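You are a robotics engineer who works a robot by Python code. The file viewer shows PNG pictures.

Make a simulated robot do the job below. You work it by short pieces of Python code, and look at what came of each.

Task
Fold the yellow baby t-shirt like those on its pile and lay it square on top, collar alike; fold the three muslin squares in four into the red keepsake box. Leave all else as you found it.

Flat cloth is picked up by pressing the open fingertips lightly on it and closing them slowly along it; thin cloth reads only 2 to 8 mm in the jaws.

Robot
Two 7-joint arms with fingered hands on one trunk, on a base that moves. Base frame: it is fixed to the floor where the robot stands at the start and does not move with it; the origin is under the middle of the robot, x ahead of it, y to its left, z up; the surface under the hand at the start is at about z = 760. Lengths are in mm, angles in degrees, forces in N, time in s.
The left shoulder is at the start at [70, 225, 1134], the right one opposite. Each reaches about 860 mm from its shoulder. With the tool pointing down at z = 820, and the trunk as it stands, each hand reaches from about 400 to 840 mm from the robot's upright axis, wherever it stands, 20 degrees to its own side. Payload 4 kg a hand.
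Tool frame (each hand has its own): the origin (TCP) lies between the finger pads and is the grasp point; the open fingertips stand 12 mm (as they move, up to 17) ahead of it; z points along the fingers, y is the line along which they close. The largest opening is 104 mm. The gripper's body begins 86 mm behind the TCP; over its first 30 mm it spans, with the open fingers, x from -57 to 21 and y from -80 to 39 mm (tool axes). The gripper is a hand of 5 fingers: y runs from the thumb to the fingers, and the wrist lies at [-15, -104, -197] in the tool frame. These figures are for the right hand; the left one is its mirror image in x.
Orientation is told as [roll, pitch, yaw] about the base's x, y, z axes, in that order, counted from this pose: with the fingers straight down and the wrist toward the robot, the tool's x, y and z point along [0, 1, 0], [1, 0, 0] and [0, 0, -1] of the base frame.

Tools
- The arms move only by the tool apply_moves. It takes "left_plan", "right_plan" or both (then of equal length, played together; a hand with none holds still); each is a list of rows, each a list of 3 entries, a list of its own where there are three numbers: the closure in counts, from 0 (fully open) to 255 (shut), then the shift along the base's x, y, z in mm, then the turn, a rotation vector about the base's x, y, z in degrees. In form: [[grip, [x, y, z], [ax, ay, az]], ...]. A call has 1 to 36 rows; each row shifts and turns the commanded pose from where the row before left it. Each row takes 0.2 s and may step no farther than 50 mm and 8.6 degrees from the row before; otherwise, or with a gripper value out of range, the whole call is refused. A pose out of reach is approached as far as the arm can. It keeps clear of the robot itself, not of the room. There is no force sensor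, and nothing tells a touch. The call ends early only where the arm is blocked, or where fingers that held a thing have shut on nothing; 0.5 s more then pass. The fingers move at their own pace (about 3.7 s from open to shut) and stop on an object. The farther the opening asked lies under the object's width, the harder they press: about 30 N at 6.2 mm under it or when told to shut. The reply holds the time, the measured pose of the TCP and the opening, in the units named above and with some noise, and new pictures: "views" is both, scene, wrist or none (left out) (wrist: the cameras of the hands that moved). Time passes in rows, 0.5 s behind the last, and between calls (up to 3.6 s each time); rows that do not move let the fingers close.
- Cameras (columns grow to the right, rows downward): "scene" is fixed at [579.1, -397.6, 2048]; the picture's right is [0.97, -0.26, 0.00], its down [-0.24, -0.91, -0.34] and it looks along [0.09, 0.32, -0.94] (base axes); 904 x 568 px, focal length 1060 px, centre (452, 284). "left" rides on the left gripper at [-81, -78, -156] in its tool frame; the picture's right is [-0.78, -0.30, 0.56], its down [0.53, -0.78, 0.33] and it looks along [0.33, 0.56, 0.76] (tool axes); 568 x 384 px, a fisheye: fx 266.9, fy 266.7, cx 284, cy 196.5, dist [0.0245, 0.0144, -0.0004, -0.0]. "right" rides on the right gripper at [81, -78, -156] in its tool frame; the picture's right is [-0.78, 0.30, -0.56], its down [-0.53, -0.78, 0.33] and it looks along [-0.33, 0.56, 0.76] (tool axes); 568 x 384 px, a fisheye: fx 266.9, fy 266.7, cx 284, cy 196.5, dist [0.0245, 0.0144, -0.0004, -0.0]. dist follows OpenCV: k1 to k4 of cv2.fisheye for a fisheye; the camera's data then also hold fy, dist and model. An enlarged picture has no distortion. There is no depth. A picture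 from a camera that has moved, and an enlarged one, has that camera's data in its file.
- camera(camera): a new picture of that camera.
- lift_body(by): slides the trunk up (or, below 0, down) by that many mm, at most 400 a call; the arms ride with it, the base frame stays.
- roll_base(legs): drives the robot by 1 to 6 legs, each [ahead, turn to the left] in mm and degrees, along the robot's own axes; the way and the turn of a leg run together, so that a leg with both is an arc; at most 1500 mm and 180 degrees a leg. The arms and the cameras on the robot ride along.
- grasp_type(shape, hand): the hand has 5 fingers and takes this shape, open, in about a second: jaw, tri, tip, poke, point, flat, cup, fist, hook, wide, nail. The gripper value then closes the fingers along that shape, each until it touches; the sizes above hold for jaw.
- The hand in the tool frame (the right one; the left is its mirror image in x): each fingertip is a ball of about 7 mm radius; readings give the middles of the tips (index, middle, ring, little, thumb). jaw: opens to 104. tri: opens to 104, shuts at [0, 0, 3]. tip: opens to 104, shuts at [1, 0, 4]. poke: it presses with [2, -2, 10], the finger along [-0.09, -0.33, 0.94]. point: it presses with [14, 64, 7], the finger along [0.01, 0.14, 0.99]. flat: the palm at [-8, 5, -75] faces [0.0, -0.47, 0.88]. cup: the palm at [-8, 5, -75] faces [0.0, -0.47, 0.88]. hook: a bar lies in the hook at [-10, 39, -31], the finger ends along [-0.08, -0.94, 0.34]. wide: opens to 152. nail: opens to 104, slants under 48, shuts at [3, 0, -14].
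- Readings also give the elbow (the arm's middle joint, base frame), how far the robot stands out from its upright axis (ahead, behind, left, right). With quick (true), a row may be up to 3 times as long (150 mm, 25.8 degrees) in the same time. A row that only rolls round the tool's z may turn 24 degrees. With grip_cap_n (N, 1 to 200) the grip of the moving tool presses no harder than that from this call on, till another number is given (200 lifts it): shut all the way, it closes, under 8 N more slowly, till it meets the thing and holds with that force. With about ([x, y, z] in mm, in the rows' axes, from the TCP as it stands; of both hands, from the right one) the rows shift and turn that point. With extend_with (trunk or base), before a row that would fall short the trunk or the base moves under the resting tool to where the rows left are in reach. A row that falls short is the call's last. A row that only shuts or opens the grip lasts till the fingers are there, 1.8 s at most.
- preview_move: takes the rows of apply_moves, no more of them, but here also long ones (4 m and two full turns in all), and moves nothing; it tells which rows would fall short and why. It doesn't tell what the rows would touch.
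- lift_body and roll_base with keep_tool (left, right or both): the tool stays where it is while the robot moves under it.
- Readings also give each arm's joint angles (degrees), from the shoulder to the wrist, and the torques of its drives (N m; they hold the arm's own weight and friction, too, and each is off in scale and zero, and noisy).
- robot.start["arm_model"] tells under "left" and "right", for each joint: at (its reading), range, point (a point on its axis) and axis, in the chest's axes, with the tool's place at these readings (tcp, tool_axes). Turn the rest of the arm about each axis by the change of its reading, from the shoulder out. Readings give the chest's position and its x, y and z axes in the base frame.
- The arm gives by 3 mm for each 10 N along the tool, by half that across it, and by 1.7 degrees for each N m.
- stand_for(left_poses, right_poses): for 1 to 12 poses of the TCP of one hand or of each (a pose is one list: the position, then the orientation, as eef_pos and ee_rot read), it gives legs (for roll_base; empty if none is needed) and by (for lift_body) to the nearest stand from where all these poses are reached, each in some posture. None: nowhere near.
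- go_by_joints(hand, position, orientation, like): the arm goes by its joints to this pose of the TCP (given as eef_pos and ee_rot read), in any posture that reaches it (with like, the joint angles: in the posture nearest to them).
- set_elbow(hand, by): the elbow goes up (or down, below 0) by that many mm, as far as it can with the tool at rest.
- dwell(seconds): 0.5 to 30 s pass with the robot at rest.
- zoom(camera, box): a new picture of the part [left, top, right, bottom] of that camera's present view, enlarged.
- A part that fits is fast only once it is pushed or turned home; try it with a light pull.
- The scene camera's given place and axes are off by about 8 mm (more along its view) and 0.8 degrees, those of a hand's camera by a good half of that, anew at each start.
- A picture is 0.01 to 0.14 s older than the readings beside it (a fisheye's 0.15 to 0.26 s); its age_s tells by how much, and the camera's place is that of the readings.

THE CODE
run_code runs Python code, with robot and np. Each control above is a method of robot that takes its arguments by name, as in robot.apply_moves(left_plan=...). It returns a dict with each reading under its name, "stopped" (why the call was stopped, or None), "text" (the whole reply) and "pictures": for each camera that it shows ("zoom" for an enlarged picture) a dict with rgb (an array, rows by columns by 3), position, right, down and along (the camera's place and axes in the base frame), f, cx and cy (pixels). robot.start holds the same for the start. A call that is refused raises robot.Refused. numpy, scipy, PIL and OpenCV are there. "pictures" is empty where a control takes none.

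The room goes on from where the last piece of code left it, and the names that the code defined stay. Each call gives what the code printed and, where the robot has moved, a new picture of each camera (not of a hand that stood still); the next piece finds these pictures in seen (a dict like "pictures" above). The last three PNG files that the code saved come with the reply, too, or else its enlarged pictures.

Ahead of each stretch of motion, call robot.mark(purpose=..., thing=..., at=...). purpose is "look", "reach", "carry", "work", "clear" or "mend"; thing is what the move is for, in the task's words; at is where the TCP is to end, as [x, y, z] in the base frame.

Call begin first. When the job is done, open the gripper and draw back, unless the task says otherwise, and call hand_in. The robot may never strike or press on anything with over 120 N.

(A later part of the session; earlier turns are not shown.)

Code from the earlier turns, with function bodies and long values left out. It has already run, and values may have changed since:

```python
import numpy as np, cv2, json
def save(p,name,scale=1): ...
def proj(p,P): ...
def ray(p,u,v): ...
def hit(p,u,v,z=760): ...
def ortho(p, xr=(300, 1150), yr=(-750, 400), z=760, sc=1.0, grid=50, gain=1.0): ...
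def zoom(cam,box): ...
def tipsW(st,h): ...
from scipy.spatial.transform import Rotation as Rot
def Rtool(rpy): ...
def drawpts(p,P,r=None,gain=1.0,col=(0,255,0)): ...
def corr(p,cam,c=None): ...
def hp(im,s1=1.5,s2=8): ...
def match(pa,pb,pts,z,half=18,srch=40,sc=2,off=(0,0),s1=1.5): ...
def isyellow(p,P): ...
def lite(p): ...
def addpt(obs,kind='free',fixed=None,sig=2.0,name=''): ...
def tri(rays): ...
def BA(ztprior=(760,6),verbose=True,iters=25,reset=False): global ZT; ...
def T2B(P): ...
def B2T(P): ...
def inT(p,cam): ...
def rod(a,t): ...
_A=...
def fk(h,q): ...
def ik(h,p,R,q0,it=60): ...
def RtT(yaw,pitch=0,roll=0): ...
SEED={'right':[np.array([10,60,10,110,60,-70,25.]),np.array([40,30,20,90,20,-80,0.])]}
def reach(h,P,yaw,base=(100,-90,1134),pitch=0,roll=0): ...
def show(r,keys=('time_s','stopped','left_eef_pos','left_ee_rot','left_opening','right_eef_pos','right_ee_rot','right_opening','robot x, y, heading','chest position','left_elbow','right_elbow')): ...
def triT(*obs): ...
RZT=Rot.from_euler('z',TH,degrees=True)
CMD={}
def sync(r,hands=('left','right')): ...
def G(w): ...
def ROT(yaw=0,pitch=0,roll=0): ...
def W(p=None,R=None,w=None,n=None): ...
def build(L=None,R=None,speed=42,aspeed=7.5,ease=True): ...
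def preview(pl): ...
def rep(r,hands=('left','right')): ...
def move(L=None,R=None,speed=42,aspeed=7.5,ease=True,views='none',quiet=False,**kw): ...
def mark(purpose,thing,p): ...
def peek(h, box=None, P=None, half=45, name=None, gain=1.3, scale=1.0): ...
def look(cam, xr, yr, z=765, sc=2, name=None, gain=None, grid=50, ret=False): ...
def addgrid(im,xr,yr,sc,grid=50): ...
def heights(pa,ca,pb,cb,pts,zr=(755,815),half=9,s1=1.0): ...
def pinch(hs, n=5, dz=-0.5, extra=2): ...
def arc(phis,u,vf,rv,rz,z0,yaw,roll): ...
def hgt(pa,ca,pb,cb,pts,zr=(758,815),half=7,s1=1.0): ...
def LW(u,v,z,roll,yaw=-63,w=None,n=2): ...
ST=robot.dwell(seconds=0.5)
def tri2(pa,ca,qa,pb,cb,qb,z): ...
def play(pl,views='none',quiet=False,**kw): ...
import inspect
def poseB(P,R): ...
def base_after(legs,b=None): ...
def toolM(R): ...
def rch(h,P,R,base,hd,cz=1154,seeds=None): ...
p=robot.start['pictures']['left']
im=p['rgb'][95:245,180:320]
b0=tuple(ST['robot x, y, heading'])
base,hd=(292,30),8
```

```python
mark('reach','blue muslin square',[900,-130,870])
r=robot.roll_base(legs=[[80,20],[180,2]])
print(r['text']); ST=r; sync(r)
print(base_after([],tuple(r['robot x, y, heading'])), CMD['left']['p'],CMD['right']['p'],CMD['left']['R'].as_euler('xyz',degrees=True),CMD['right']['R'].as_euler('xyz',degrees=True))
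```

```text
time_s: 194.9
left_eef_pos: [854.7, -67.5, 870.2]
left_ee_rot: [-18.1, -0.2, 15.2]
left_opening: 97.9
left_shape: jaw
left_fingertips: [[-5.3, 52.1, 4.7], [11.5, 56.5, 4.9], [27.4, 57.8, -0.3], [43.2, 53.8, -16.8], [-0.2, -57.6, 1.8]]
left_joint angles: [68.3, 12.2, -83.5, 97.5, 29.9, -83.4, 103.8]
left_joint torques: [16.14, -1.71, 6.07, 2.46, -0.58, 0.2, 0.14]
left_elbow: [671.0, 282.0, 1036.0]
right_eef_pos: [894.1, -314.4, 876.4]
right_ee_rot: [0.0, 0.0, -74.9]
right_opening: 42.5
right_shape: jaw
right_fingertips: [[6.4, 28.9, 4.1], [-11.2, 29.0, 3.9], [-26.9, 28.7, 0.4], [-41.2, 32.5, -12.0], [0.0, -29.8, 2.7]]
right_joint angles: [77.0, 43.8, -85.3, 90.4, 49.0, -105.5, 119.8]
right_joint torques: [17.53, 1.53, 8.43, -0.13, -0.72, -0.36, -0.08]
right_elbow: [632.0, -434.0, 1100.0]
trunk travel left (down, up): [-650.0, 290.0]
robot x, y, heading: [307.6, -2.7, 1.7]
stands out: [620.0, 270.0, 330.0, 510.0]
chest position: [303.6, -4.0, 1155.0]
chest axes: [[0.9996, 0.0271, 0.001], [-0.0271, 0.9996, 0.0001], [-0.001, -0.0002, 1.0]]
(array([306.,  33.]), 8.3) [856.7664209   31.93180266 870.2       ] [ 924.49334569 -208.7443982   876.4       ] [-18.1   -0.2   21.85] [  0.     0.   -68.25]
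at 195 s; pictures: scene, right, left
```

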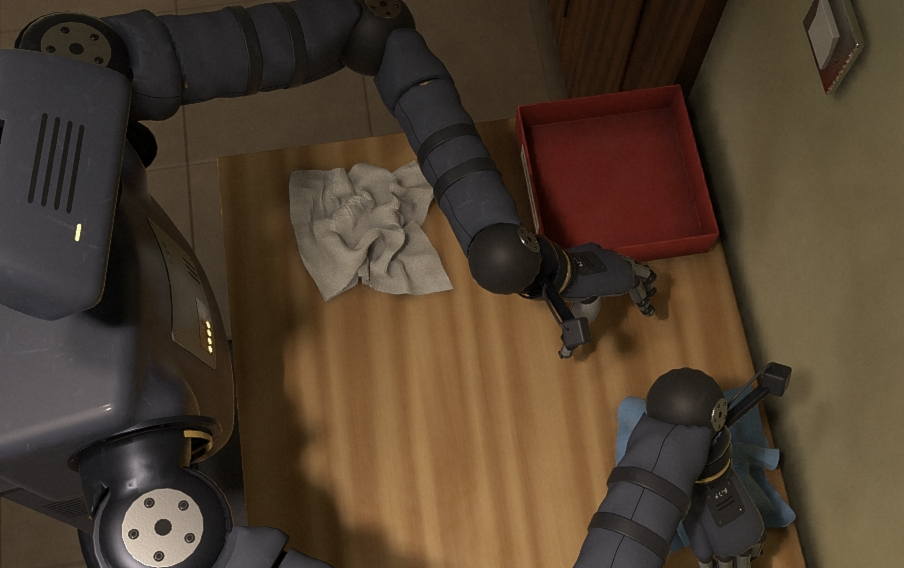

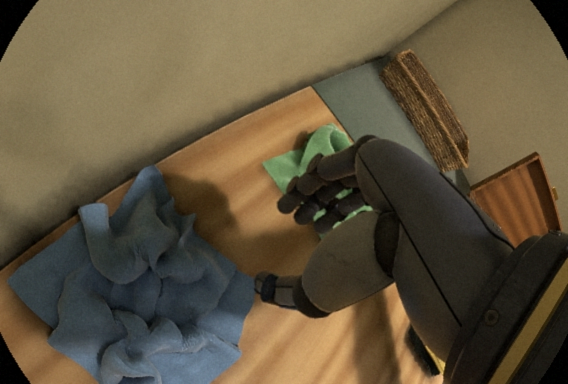

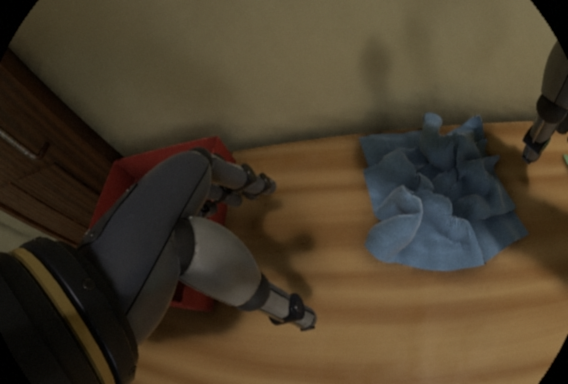

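```python
zl=look('left',(840,1070),(-260,0),z=764,sc=3.5,name='a.png',grid=25,gain=1.9)
zr=look('right',(840,1070),(-260,0),z=764,sc=3.5,name='b.png',grid=25,gain=1.8)
z3=peek('left',P=[895,-50,770],half=35,name='c.png',gain=2.2,scale=1.3)
```

```text
at 195 s; pictures: a.png, b.png, c.png
```

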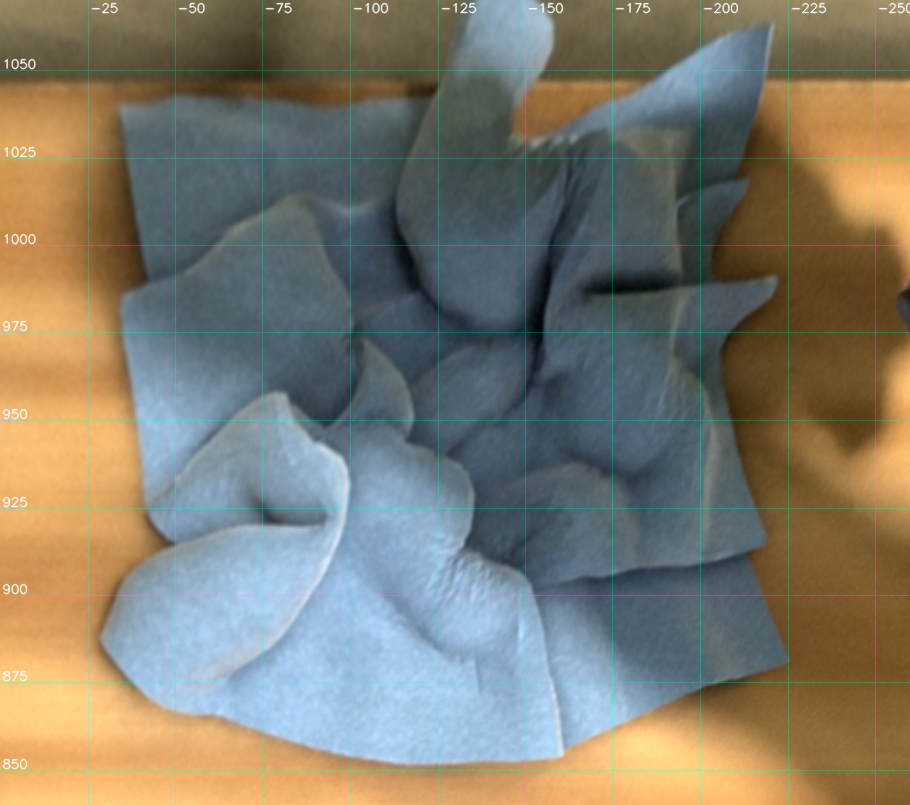

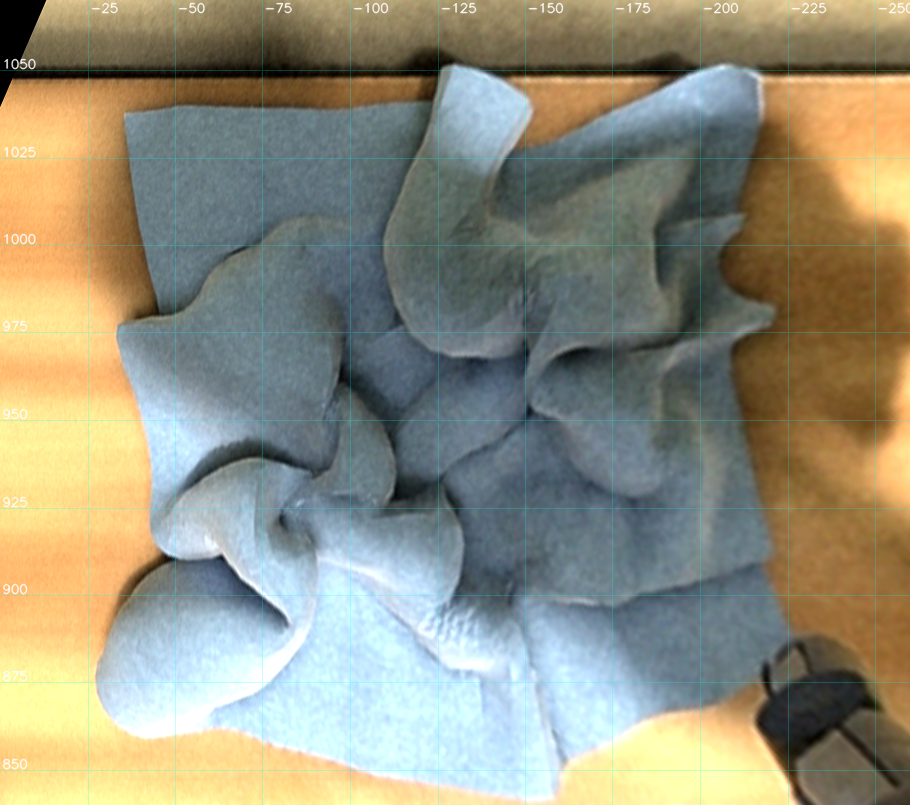

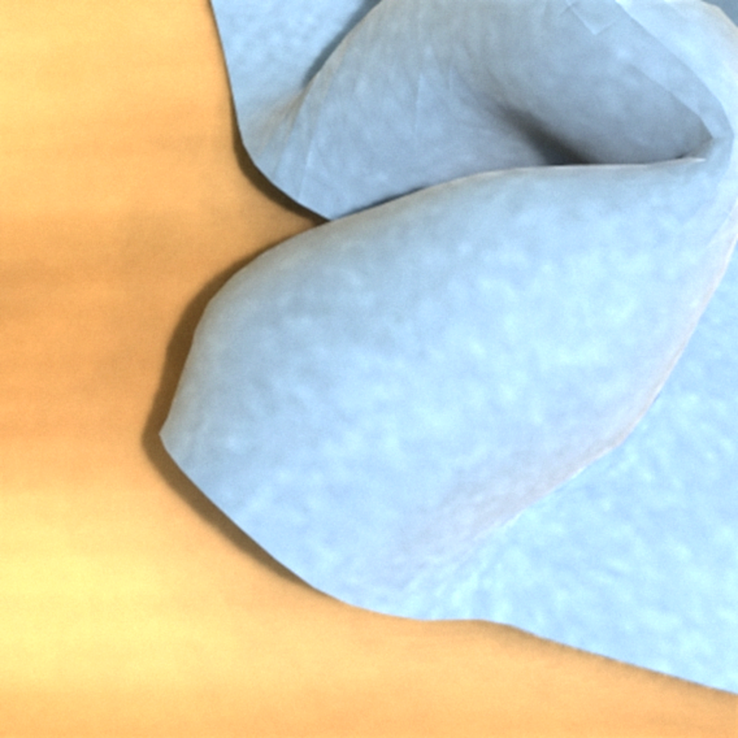

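```python
mark('reach','blue muslin square: its two near corners',[876,-62,773])
pl=build(L=[W([868,10,868],ROT(roll=-8)*ROT(-36),w=32),W([874,-45,835],-95),W(n=1)],R=[W([900,-215,868],18,w=30),W([883,-205,835],104),W(n=1)],aspeed=8.2)
preview(pl)
```

```text
every row is in reach
left fingertips at the last pose, as now bent (base frame): [[847.0, -195.0, 830.0], [863.0, -204.0, 831.0], [878.0, -208.0, 835.0], [895.0, -206.0, 852.0], [875.0, -89.0, 833.0]]
right fingertips at the last pose, as now bent (base frame): [[845.0, -278.0, 831.0], [861.0, -276.0, 831.0], [877.0, -274.0, 835.0], [892.0, -269.0, 847.0], [858.0, -336.0, 832.0]]
at 195 s; pictures: scene
```

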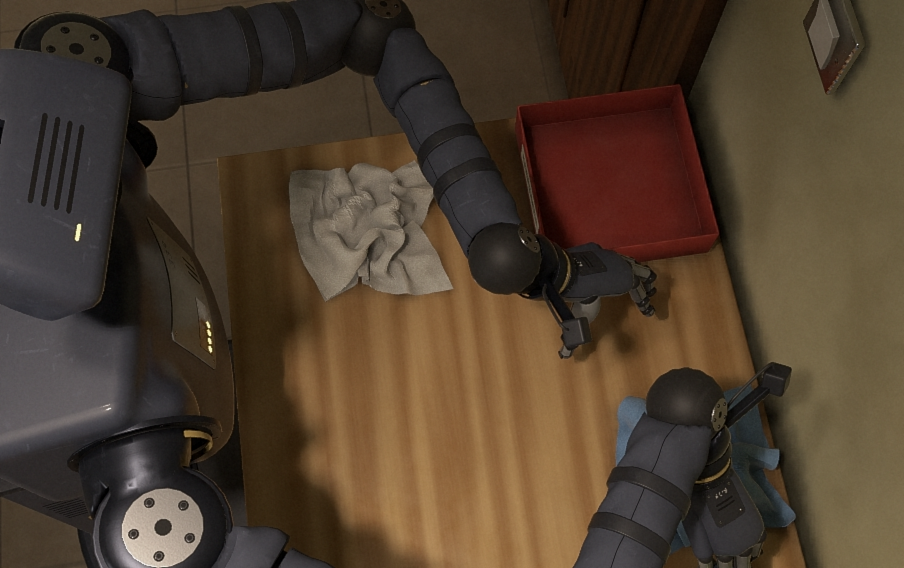

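```python
r=play(pl)
z3=peek('left',P=[890,-50,770],half=45,name='a.png',gain=2.2,scale=1.3)
z4=peek('right',P=[890,-200,765],half=45,name='b.png',gain=2.0,scale=1.3)
```

```text
t 199.9 left [874.3 -45.  834.6] err [ 0.3  0.  -0.4] [-0.1  0.2 -0.1] open 33.3 elbowT [ 658.  252. 1064.] chestz 1154.4
    q [73.3, -6.6, -81.5, 44.3, 103.2, -64.7, -61.4] tq [18.98, -2.01, 4.53, 2.49, 0.53, 0.46, 0.2] 
    tips [[-5.8, 22.8, 4.3], [11.8, 23.0, 2.8], [27.4, 23.0, 0.0], [42.6, 26.0, -12.1], [0.3, -23.0, 3.0]]
t 199.9 right [ 884.1 -205.   834.5] err [ 1.1  0.  -0.5] [-0.   0.1 -0. ] open 30.7 elbowT [ 639. -408. 1096.] chestz 1154.4
    q [73.1, 54.5, -84.9, 70.0, 121.6, -74.9, -89.0] tq [15.67, 3.35, 8.84, -0.32, 1.12, -0.07, -0.14] 
    tips [[6.1, 21.5, 4.2], [-10.6, 21.9, 3.2], [-27.1, 23.3, 0.2], [-42.2, 25.2, -12.4], [-0.3, -23.1, 2.8]]
at 200 s; pictures: scene, right, left, a.png, b.png
```

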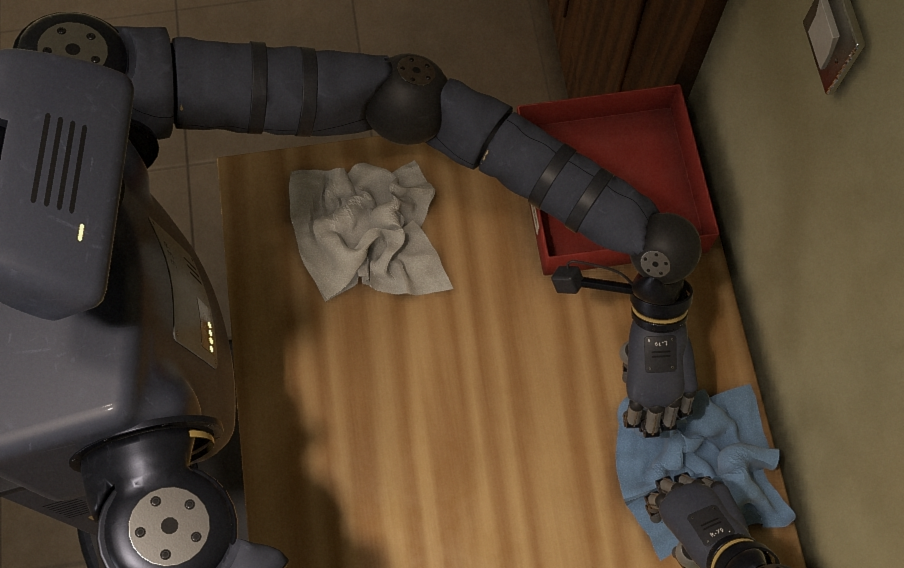

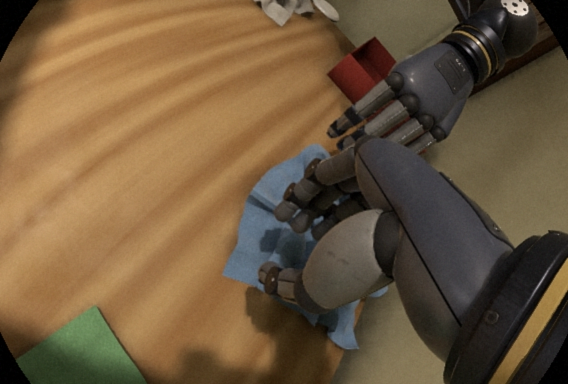

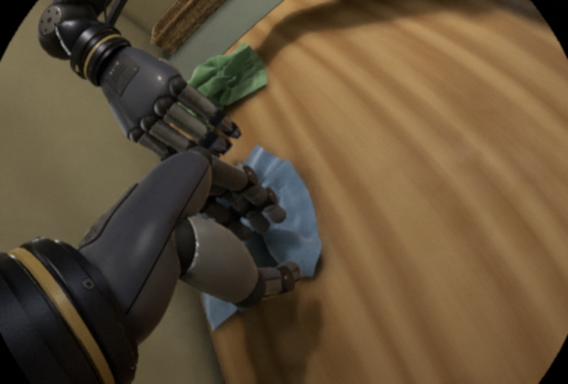

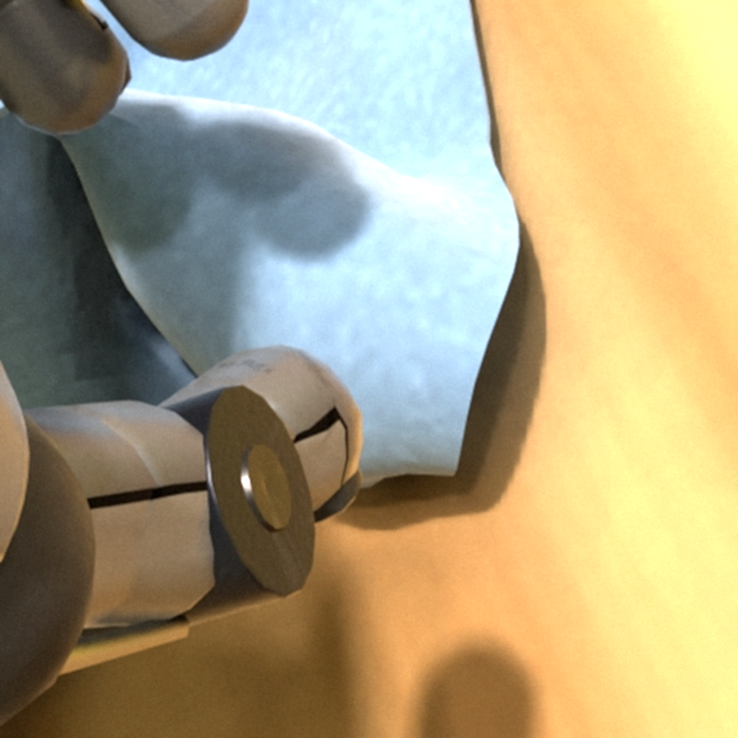

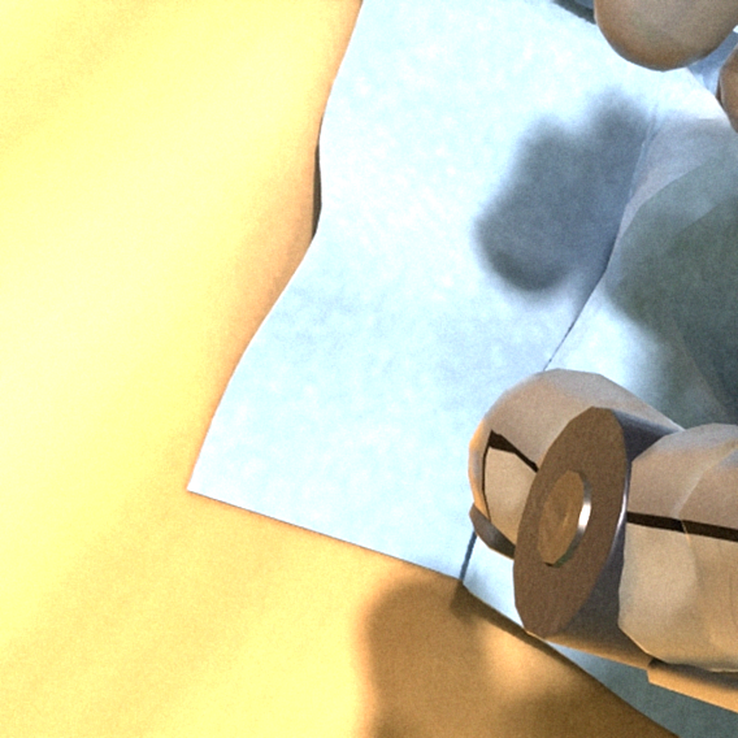

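```python
RL=ROT(pitch=-2)*ROT(-97,-1.3); RR=ROT(104,-1.3)
pl=build(L=[W([882,-60,795],RL,w=28,n=2),W([882,-61,772.3],RL,n=3)],R=[W([882,-191,795],RR,n=2),W([881.5,-190,772.3],RR,n=3)])
preview(pl)
r=play(pl)
z3=peek('left',P=[885,-60,768],half=50,name='a.png',gain=2.0,scale=1.2)
z4=peek('right',P=[885,-195,765],half=50,name='b.png',gain=1.7,scale=1.2)
```

```text
every row is in reach
left fingertips at the last pose, as now bent (base frame): [[859.0, -184.0, 768.0], [875.0, -188.0, 770.0], [890.0, -191.0, 773.0], [905.0, -198.0, 786.0], [875.0, -140.0, 768.0]]
right fingertips at the last pose, as now bent (base frame): [[846.0, -270.0, 768.0], [862.0, -268.0, 768.0], [878.0, -265.0, 772.0], [893.0, -261.0, 784.0], [857.0, -314.0, 768.0]]
t 201.4 left [882.5 -61.  773.3] err [ 0.5 -0.   1. ] [-0.  -0.   0.2] open 26.5 elbowT [ 643.  199. 1040.] chestz 1154.4
    q [67.9, -15.6, -79.1, 26.2, 102.6, -62.6, -76.4] tq [17.2, -2.91, 2.47, 2.3, 0.32, 0.29, 0.13] 
    tips [[-5.6, 20.6, 4.5], [10.6, 20.4, 3.7], [27.4, 20.8, 0.4], [42.5, 24.1, -12.1], [0.3, -21.5, 2.5]]
t 201.4 right [ 882.1 -189.7  772.8] err [0.6 0.3 0.5] [-0.2  0.  -0.1] open 30.9 elbowT [ 645. -389. 1064.] chestz 1154.4
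    q [66.0, 50.0, -83.8, 64.5, 121.5, -70.7, -93.9] tq [15.68, 3.97, 6.77, -0.04, 0.83, 0.04, -0.17] 
    tips [[6.1, 21.5, 4.2], [-10.6, 21.9, 3.2], [-27.1, 23.3, 0.2], [-42.2, 25.2, -12.4], [-0.3, -23.1, 2.8]]
at 201 s; pictures: scene, right, left, a.png, b.png
```

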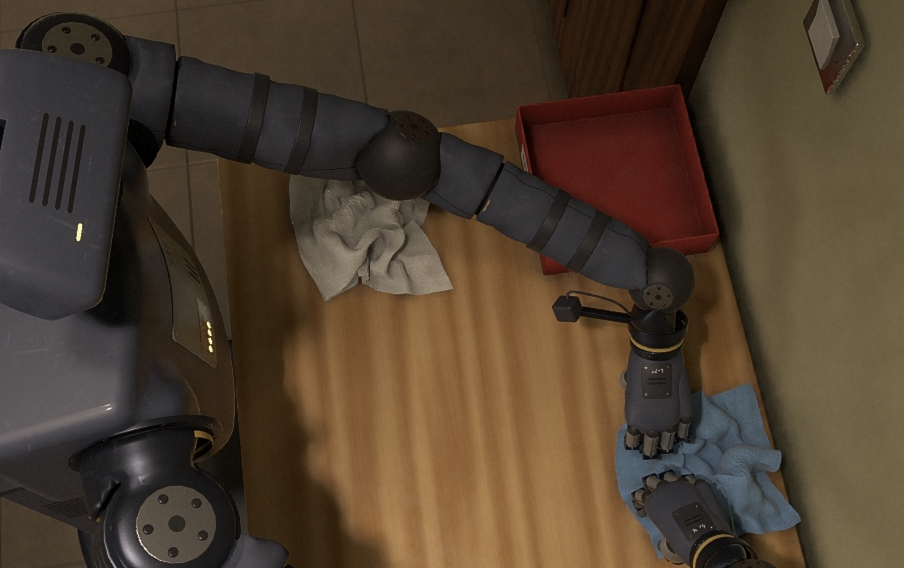

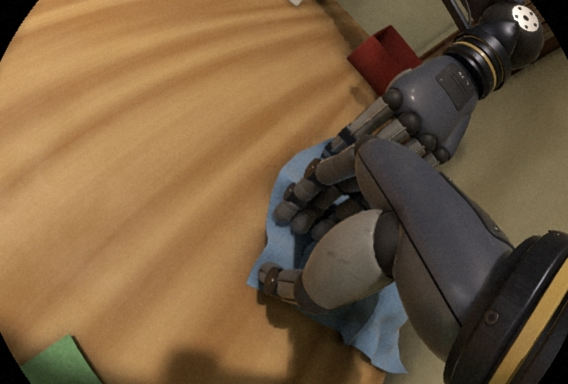

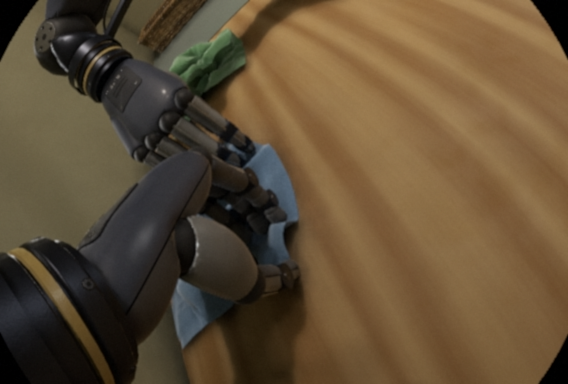

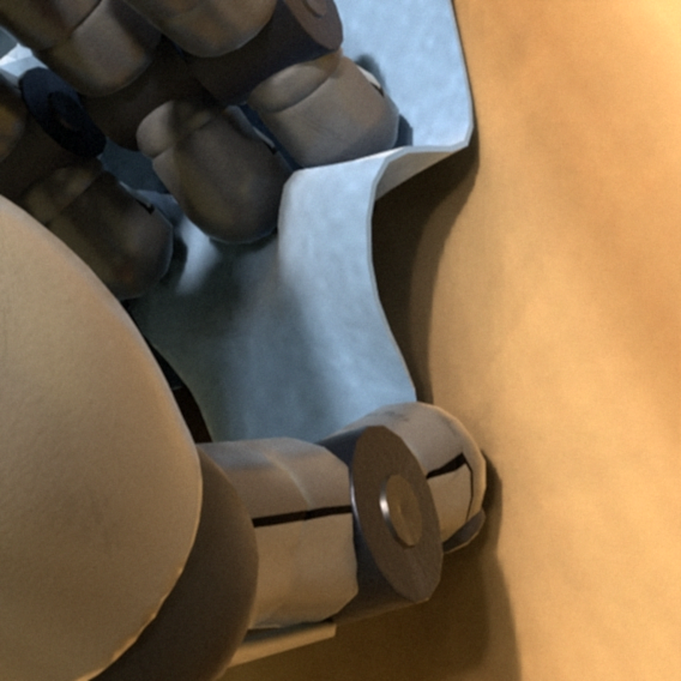

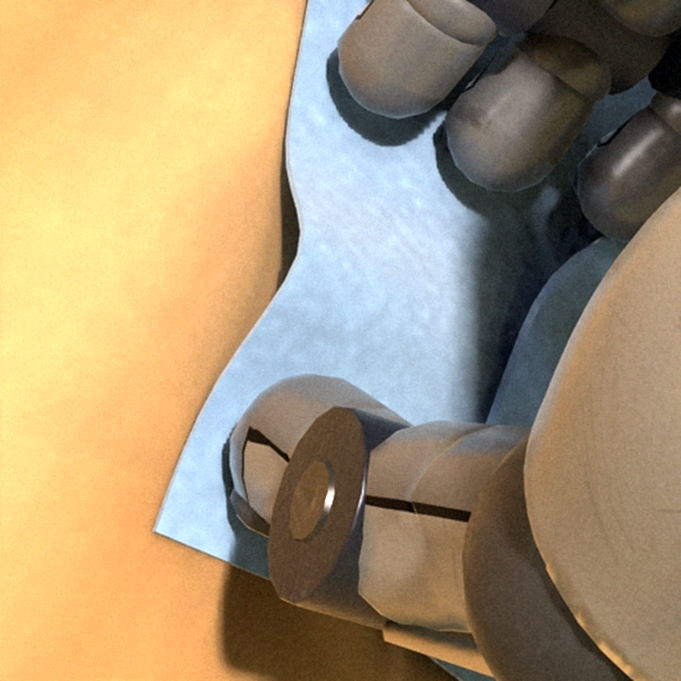

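```python
r=pinch({'left':0.8,'right':0.8},n=6,dz=-0.5)
z3=peek('left',P=CMD['left']['p'],half=40,name='a.png',gain=2.2,scale=1.2)
z4=peek('right',P=CMD['right']['p'],half=40,name='b.png',gain=1.9,scale=1.2)
```

```text
t 203.2 left [881.5 -73.8 773.5] err [1.1 0.4 1.7] [ 0.  -0.1  0.2] open 0.0 elbowT [ 641.  179. 1045.] chestz 1154.4
    q [68.2, -19.1, -78.5, 21.2, 102.5, -62.7, -78.0] tq [15.6, -3.77, 2.36, 2.01, 0.49, 0.15, 0.1] 
    tips [[-5.8, 1.7, 3.4], [10.1, 3.3, 4.3], [26.5, -0.4, 0.3], [42.8, 2.2, -12.5], [0.0, -8.1, 4.4]]
t 203.2 right [ 878.6 -176.2  773.2] err [0.5 0.2 1.4] [-0.2 -0.  -0.1] open 0.0 elbowT [ 645. -388. 1063.] chestz 1154.4
    q [65.9, 49.8, -83.7, 66.7, 120.7, -69.3, -91.8] tq [13.46, 3.06, 6.44, 0.05, 0.61, 0.06, -0.23] 
    tips [[6.3, 3.6, 3.8], [-11.2, 1.1, 5.1], [-27.4, 2.3, -0.4], [-42.7, 1.9, -12.7], [0.6, -11.9, 4.0]]
at 204 s; pictures: scene, right, left, a.png, b.png
```

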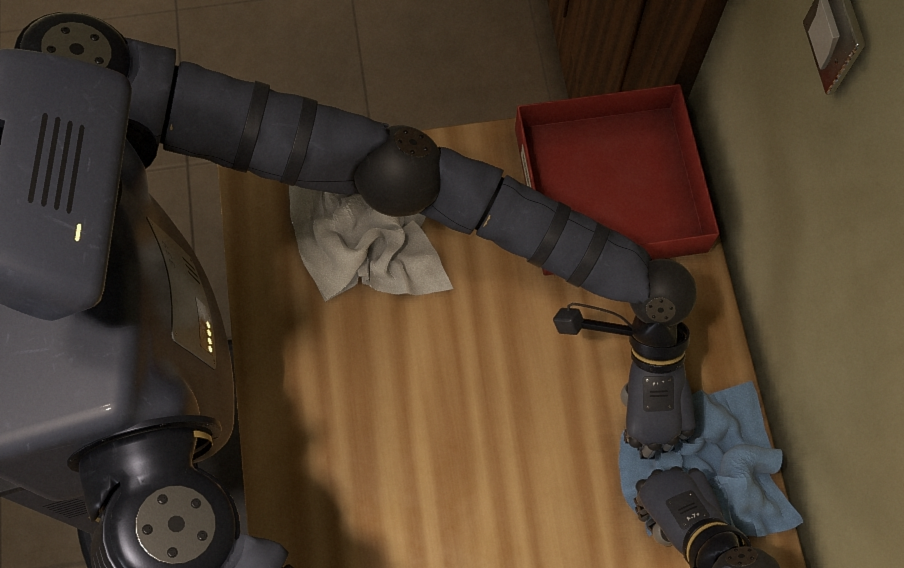

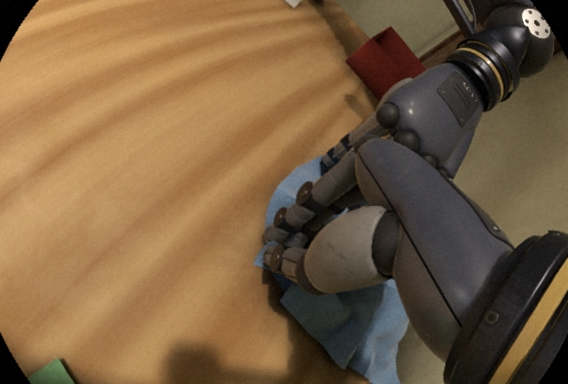

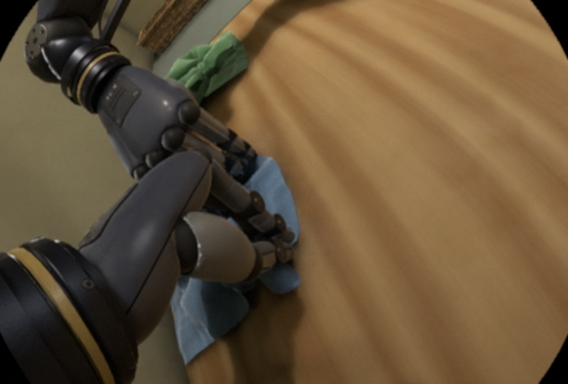

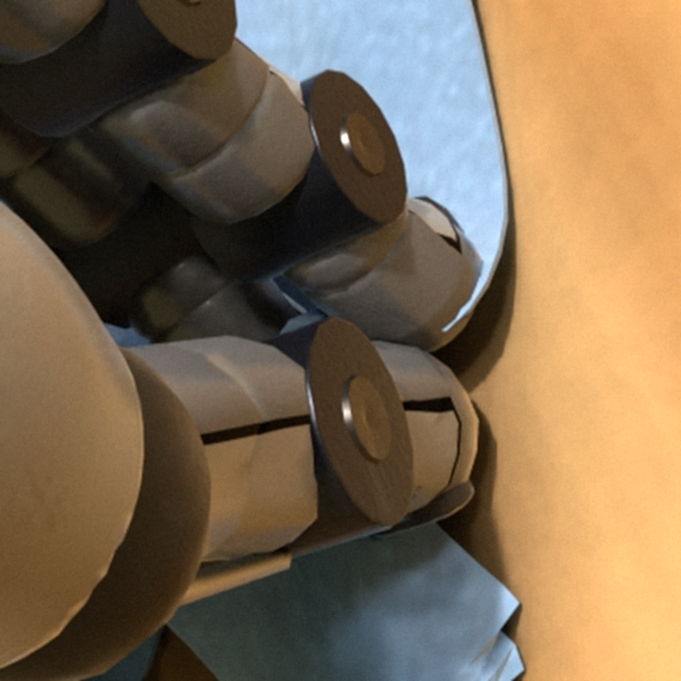

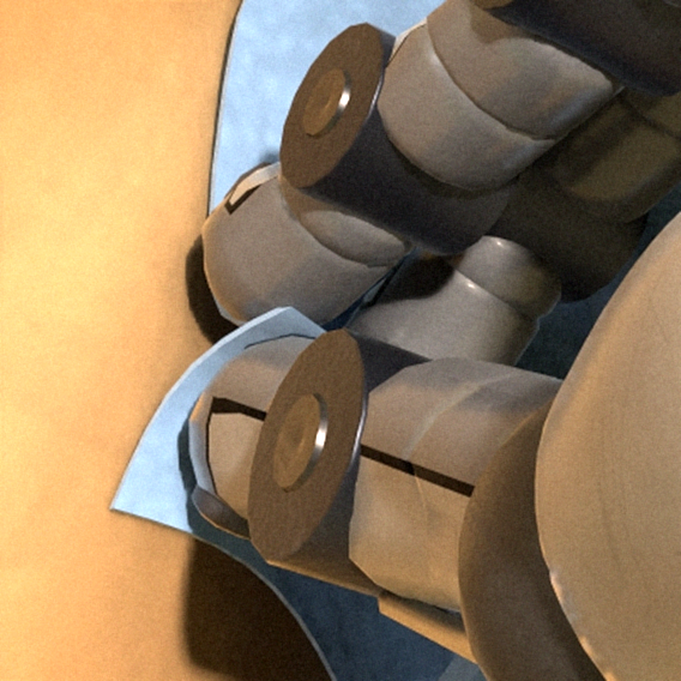

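```python
mark('work','blue muslin square: lift by two corners and spread',[860,-20,1040])
pL=CMD['left']['p'].copy(); pR=CMD['right']['p'].copy()
r=move(L=[W(pL+[0,1,12],n=2),W(pL+[-8,15,45],n=2),W(n=1)],R=[W(pR+[0,-1,12],n=2),W(pR+[-8,-15,45],n=2),W(n=1)])
z3=peek('left',P=CMD['left']['p'],half=70,name='a.png',gain=2.0,scale=1.2)
z4=peek('right',P=CMD['right']['p'],half=70,name='b.png',gain=1.7,scale=1.2)
```

```text
t 205.1 left [872.7 -59.7 816.5] err [ 0.3 -0.6 -0.3] [-0.  -0.   0.1] open 0.0 elbowT [ 655.  240. 1056.] chestz 1155.7
    q [71.5, -8.6, -82.5, 42.1, 103.7, -61.9, -65.7] tq [18.14, -0.88, 3.89, 1.65, 0.2, 0.2, 0.17] 
    tips [[-5.8, 1.7, 3.4], [8.9, 2.8, 4.7], [26.5, -0.4, 0.3], [42.8, 2.2, -12.5], [-0.5, -5.8, 3.4]]
t 205.1 right [ 871.5 -191.   816.8] err [ 1.4  0.5 -0. ] [ 0.1  0.  -0. ] open 0.0 elbowT [ 635. -409. 1088.] chestz 1155.7
    q [70.3, 54.8, -84.7, 72.6, 122.1, -71.6, -89.0] tq [15.49, 5.36, 8.42, -0.73, 0.46, -0.19, -0.16] 
    tips [[6.2, 2.3, 4.6], [-9.7, 2.8, 6.2], [-26.9, -1.0, -0.3], [-41.8, 0.9, -12.7], [-0.1, -10.1, 2.7]]
at 205 s; pictures: scene, right, left, a.png, b.png
```

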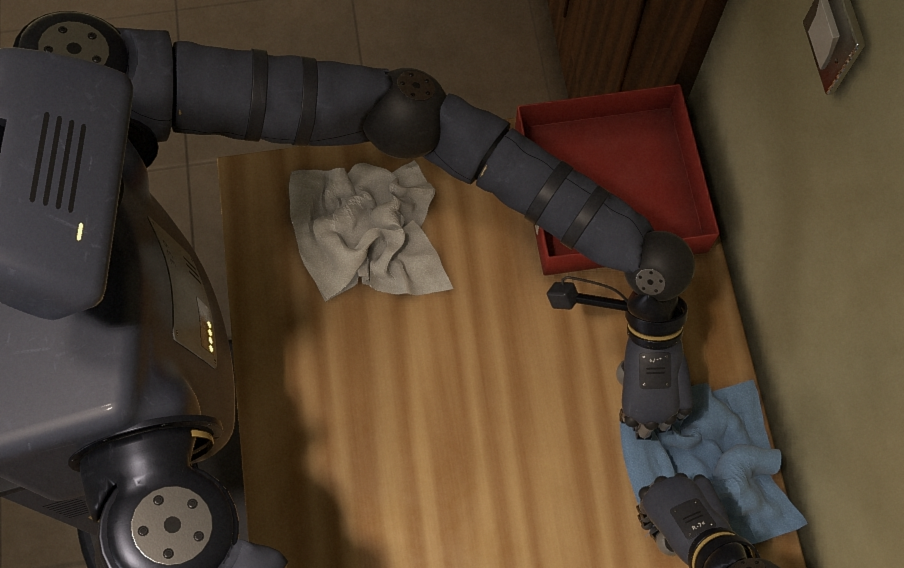

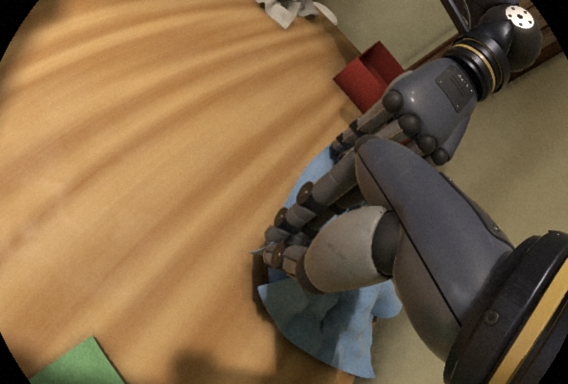

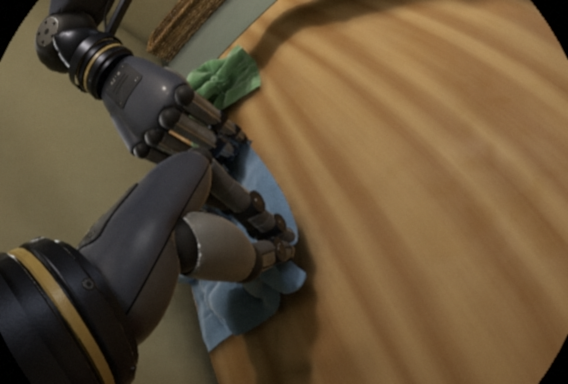

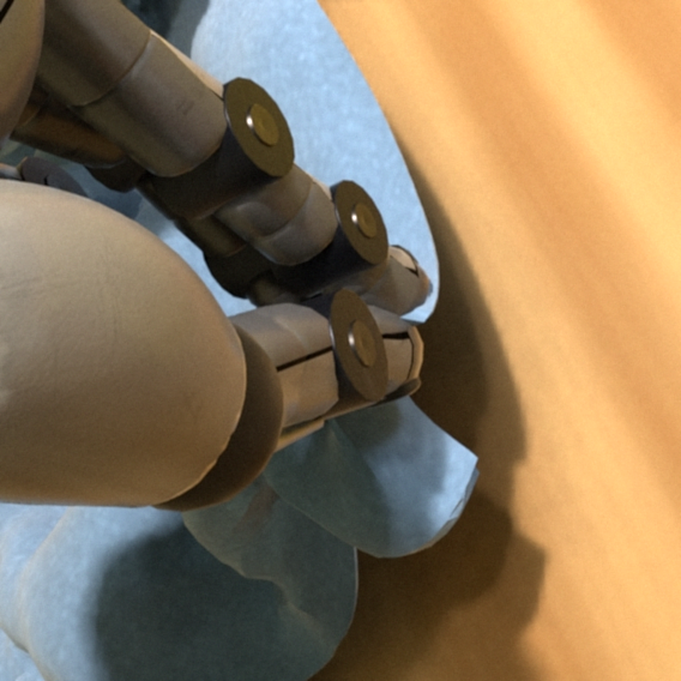

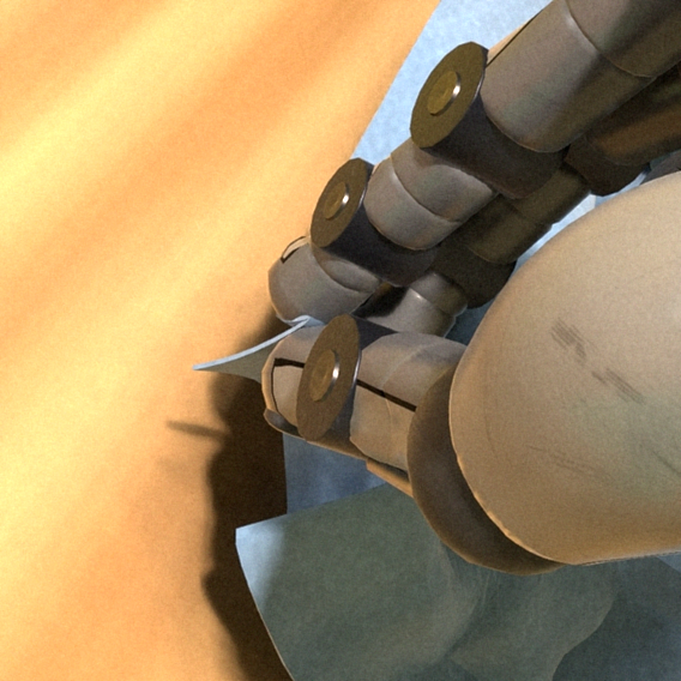

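```python
RL=ROT(-90); RR=ROT(90)
r=move(L=[W([850,-5,940],RL,n=5),W(n=1)],R=[W([850,-180,940],RR,n=5),W(n=1)])
z=zoom('scene',[520,300,860,568]); save(np.clip(z['rgb']*1.5,0,255),'a.png',1.2)
for c,n in (('left','b.png'),('right','c.png')): save(np.clip(robot.camera(camera=c)['pictures'][c]['rgb']*1.5,0,255),n,2)
```

```text
t 207.6 left [851.2  -4.9 939.3] err [ 1.2  0.1 -0.7] [0.1 0.1 0.1] open 0.0 elbowT [ 662.  332. 1114.] chestz 1152.6
    q [82.8, 7.1, -81.0, 68.6, 104.0, -66.0, -41.7] tq [18.46, -0.95, 6.37, 1.05, 0.45, 0.59, 0.16] 
    tips [[-7.1, 5.6, 4.9], [9.4, 4.7, 6.0], [26.5, -0.4, 0.3], [42.8, 2.2, -12.5], [1.0, -1.2, 1.2]]
t 207.6 right [ 850.  -179.7  940. ] err [ 0.   0.3 -0. ] [-0.  -0.1 -0. ] open 0.0 elbowT [ 600. -448. 1137.] chestz 1152.6
    q [83.4, 65.2, -83.9, 92.5, 118.7, -69.8, -60.3] tq [14.41, 1.26, 9.67, -0.44, 0.97, 0.3, -0.12] 
    tips [[7.6, 0.9, 3.3], [-12.3, 1.5, 4.9], [-27.1, 3.0, -0.5], [-41.9, 5.0, -11.6], [-1.6, 0.5, -3.6]]
at 208 s; pictures: scene, right, left, a.png, b.png, c.png
```

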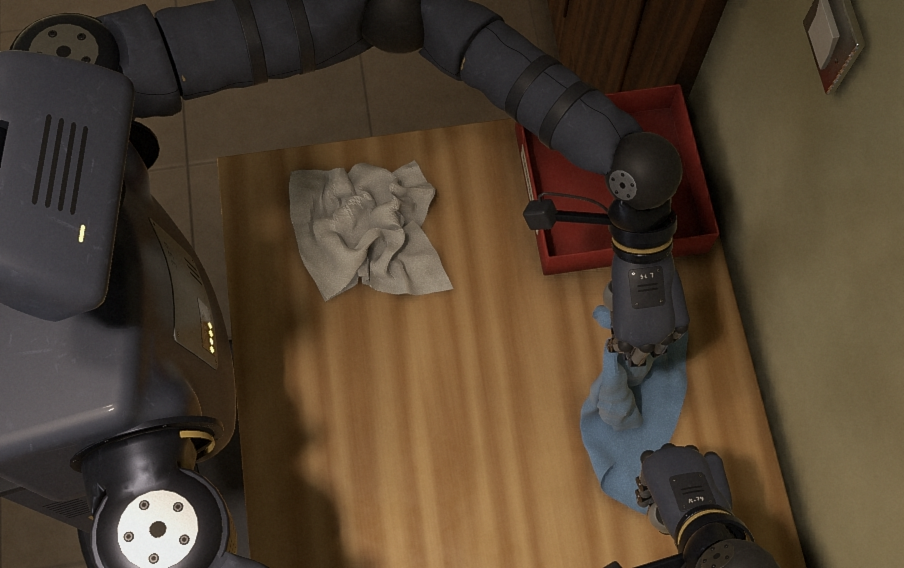

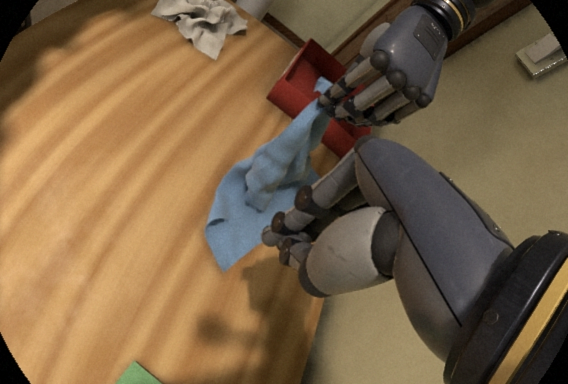

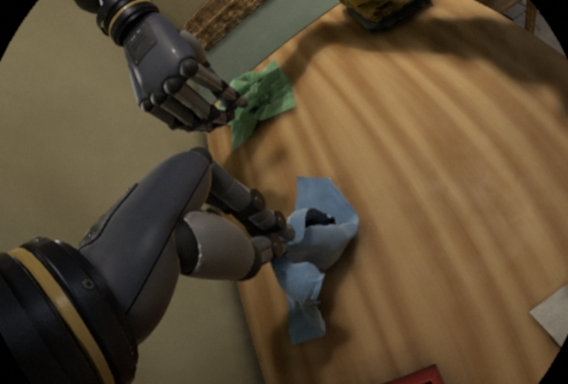

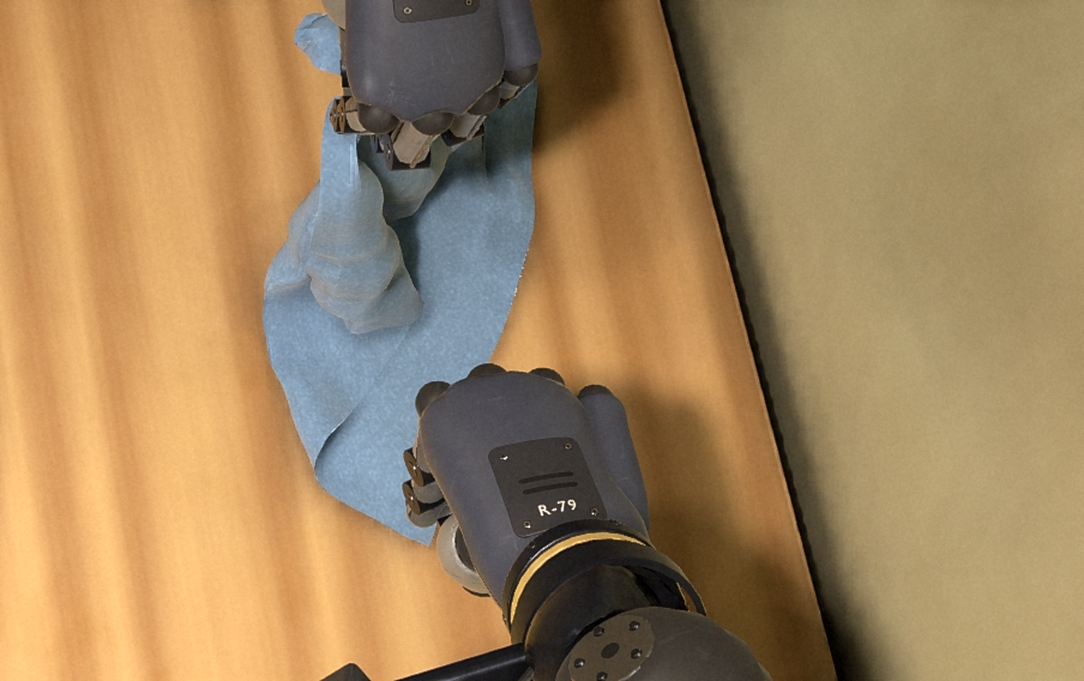

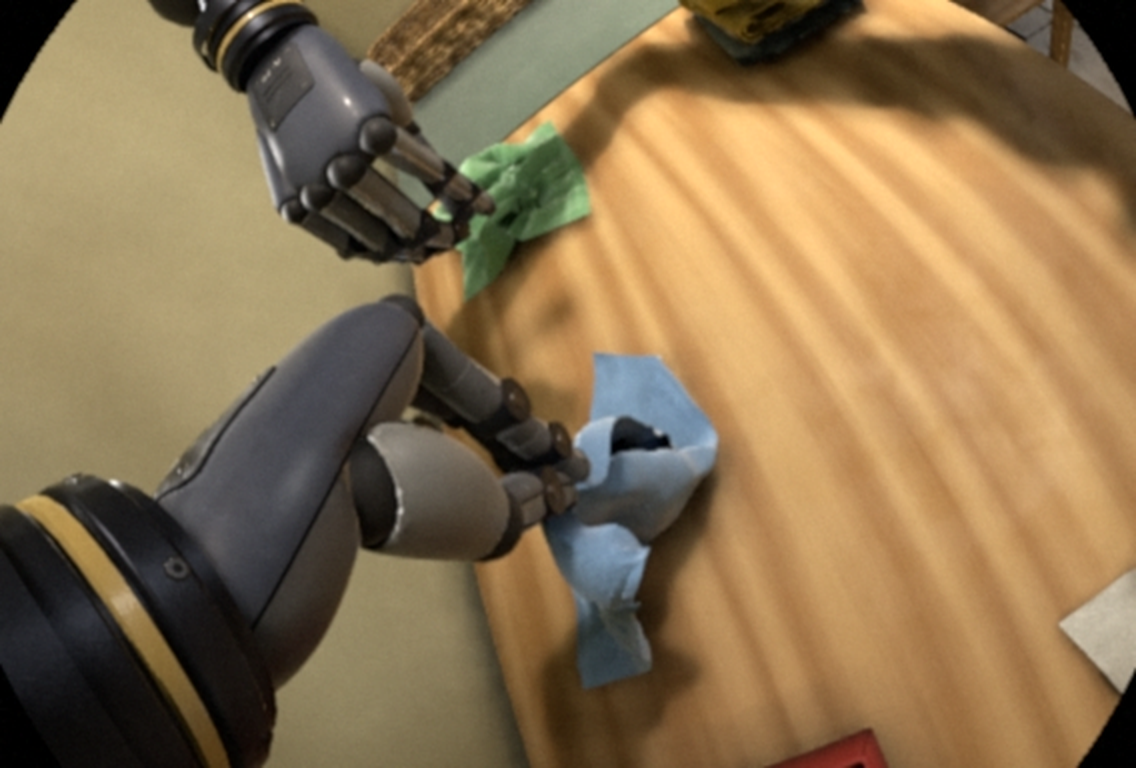

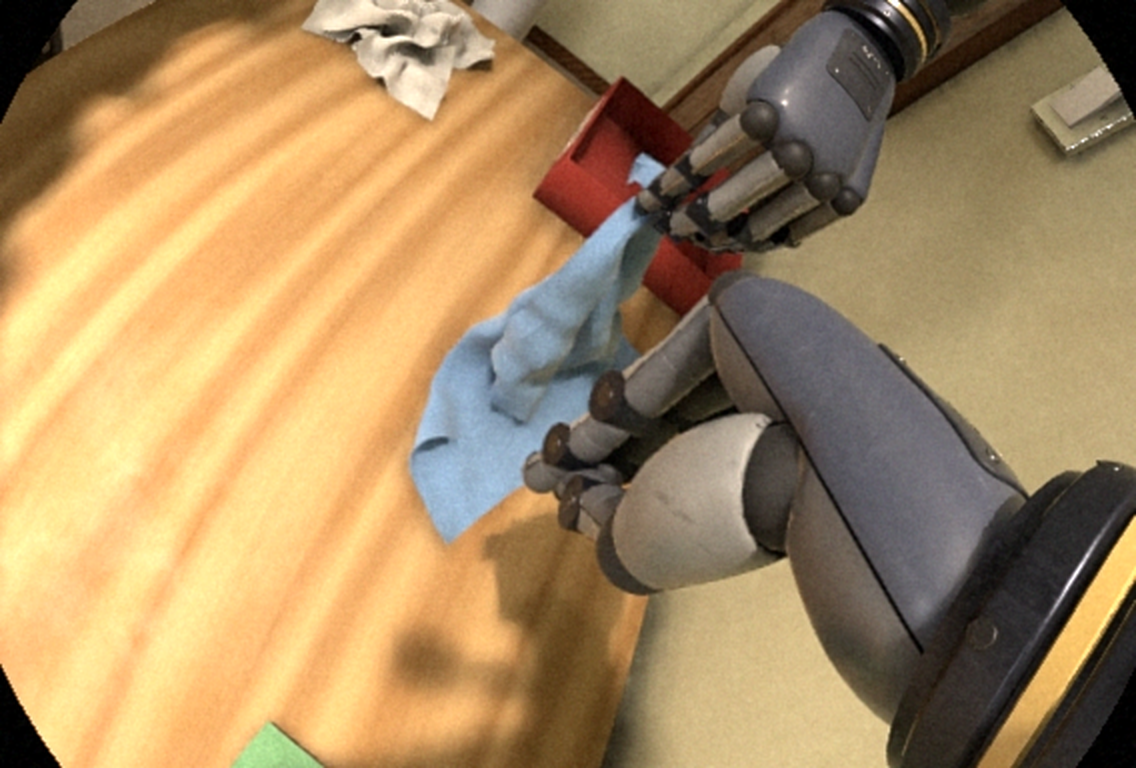

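```python
zs=look('scene',(780,1060),(-260,90),z=762,sc=2.6,name='a.png',grid=25)
zl=look('left',(780,1060),(-260,90),z=762,sc=2.6,name='b.png',grid=25,gain=1.7)
zr=look('right',(780,1060),(-260,90),z=762,sc=2.6,name='c.png',grid=25,gain=1.4)
```

```text
at 208 s; pictures: a.png, b.png, c.png
```

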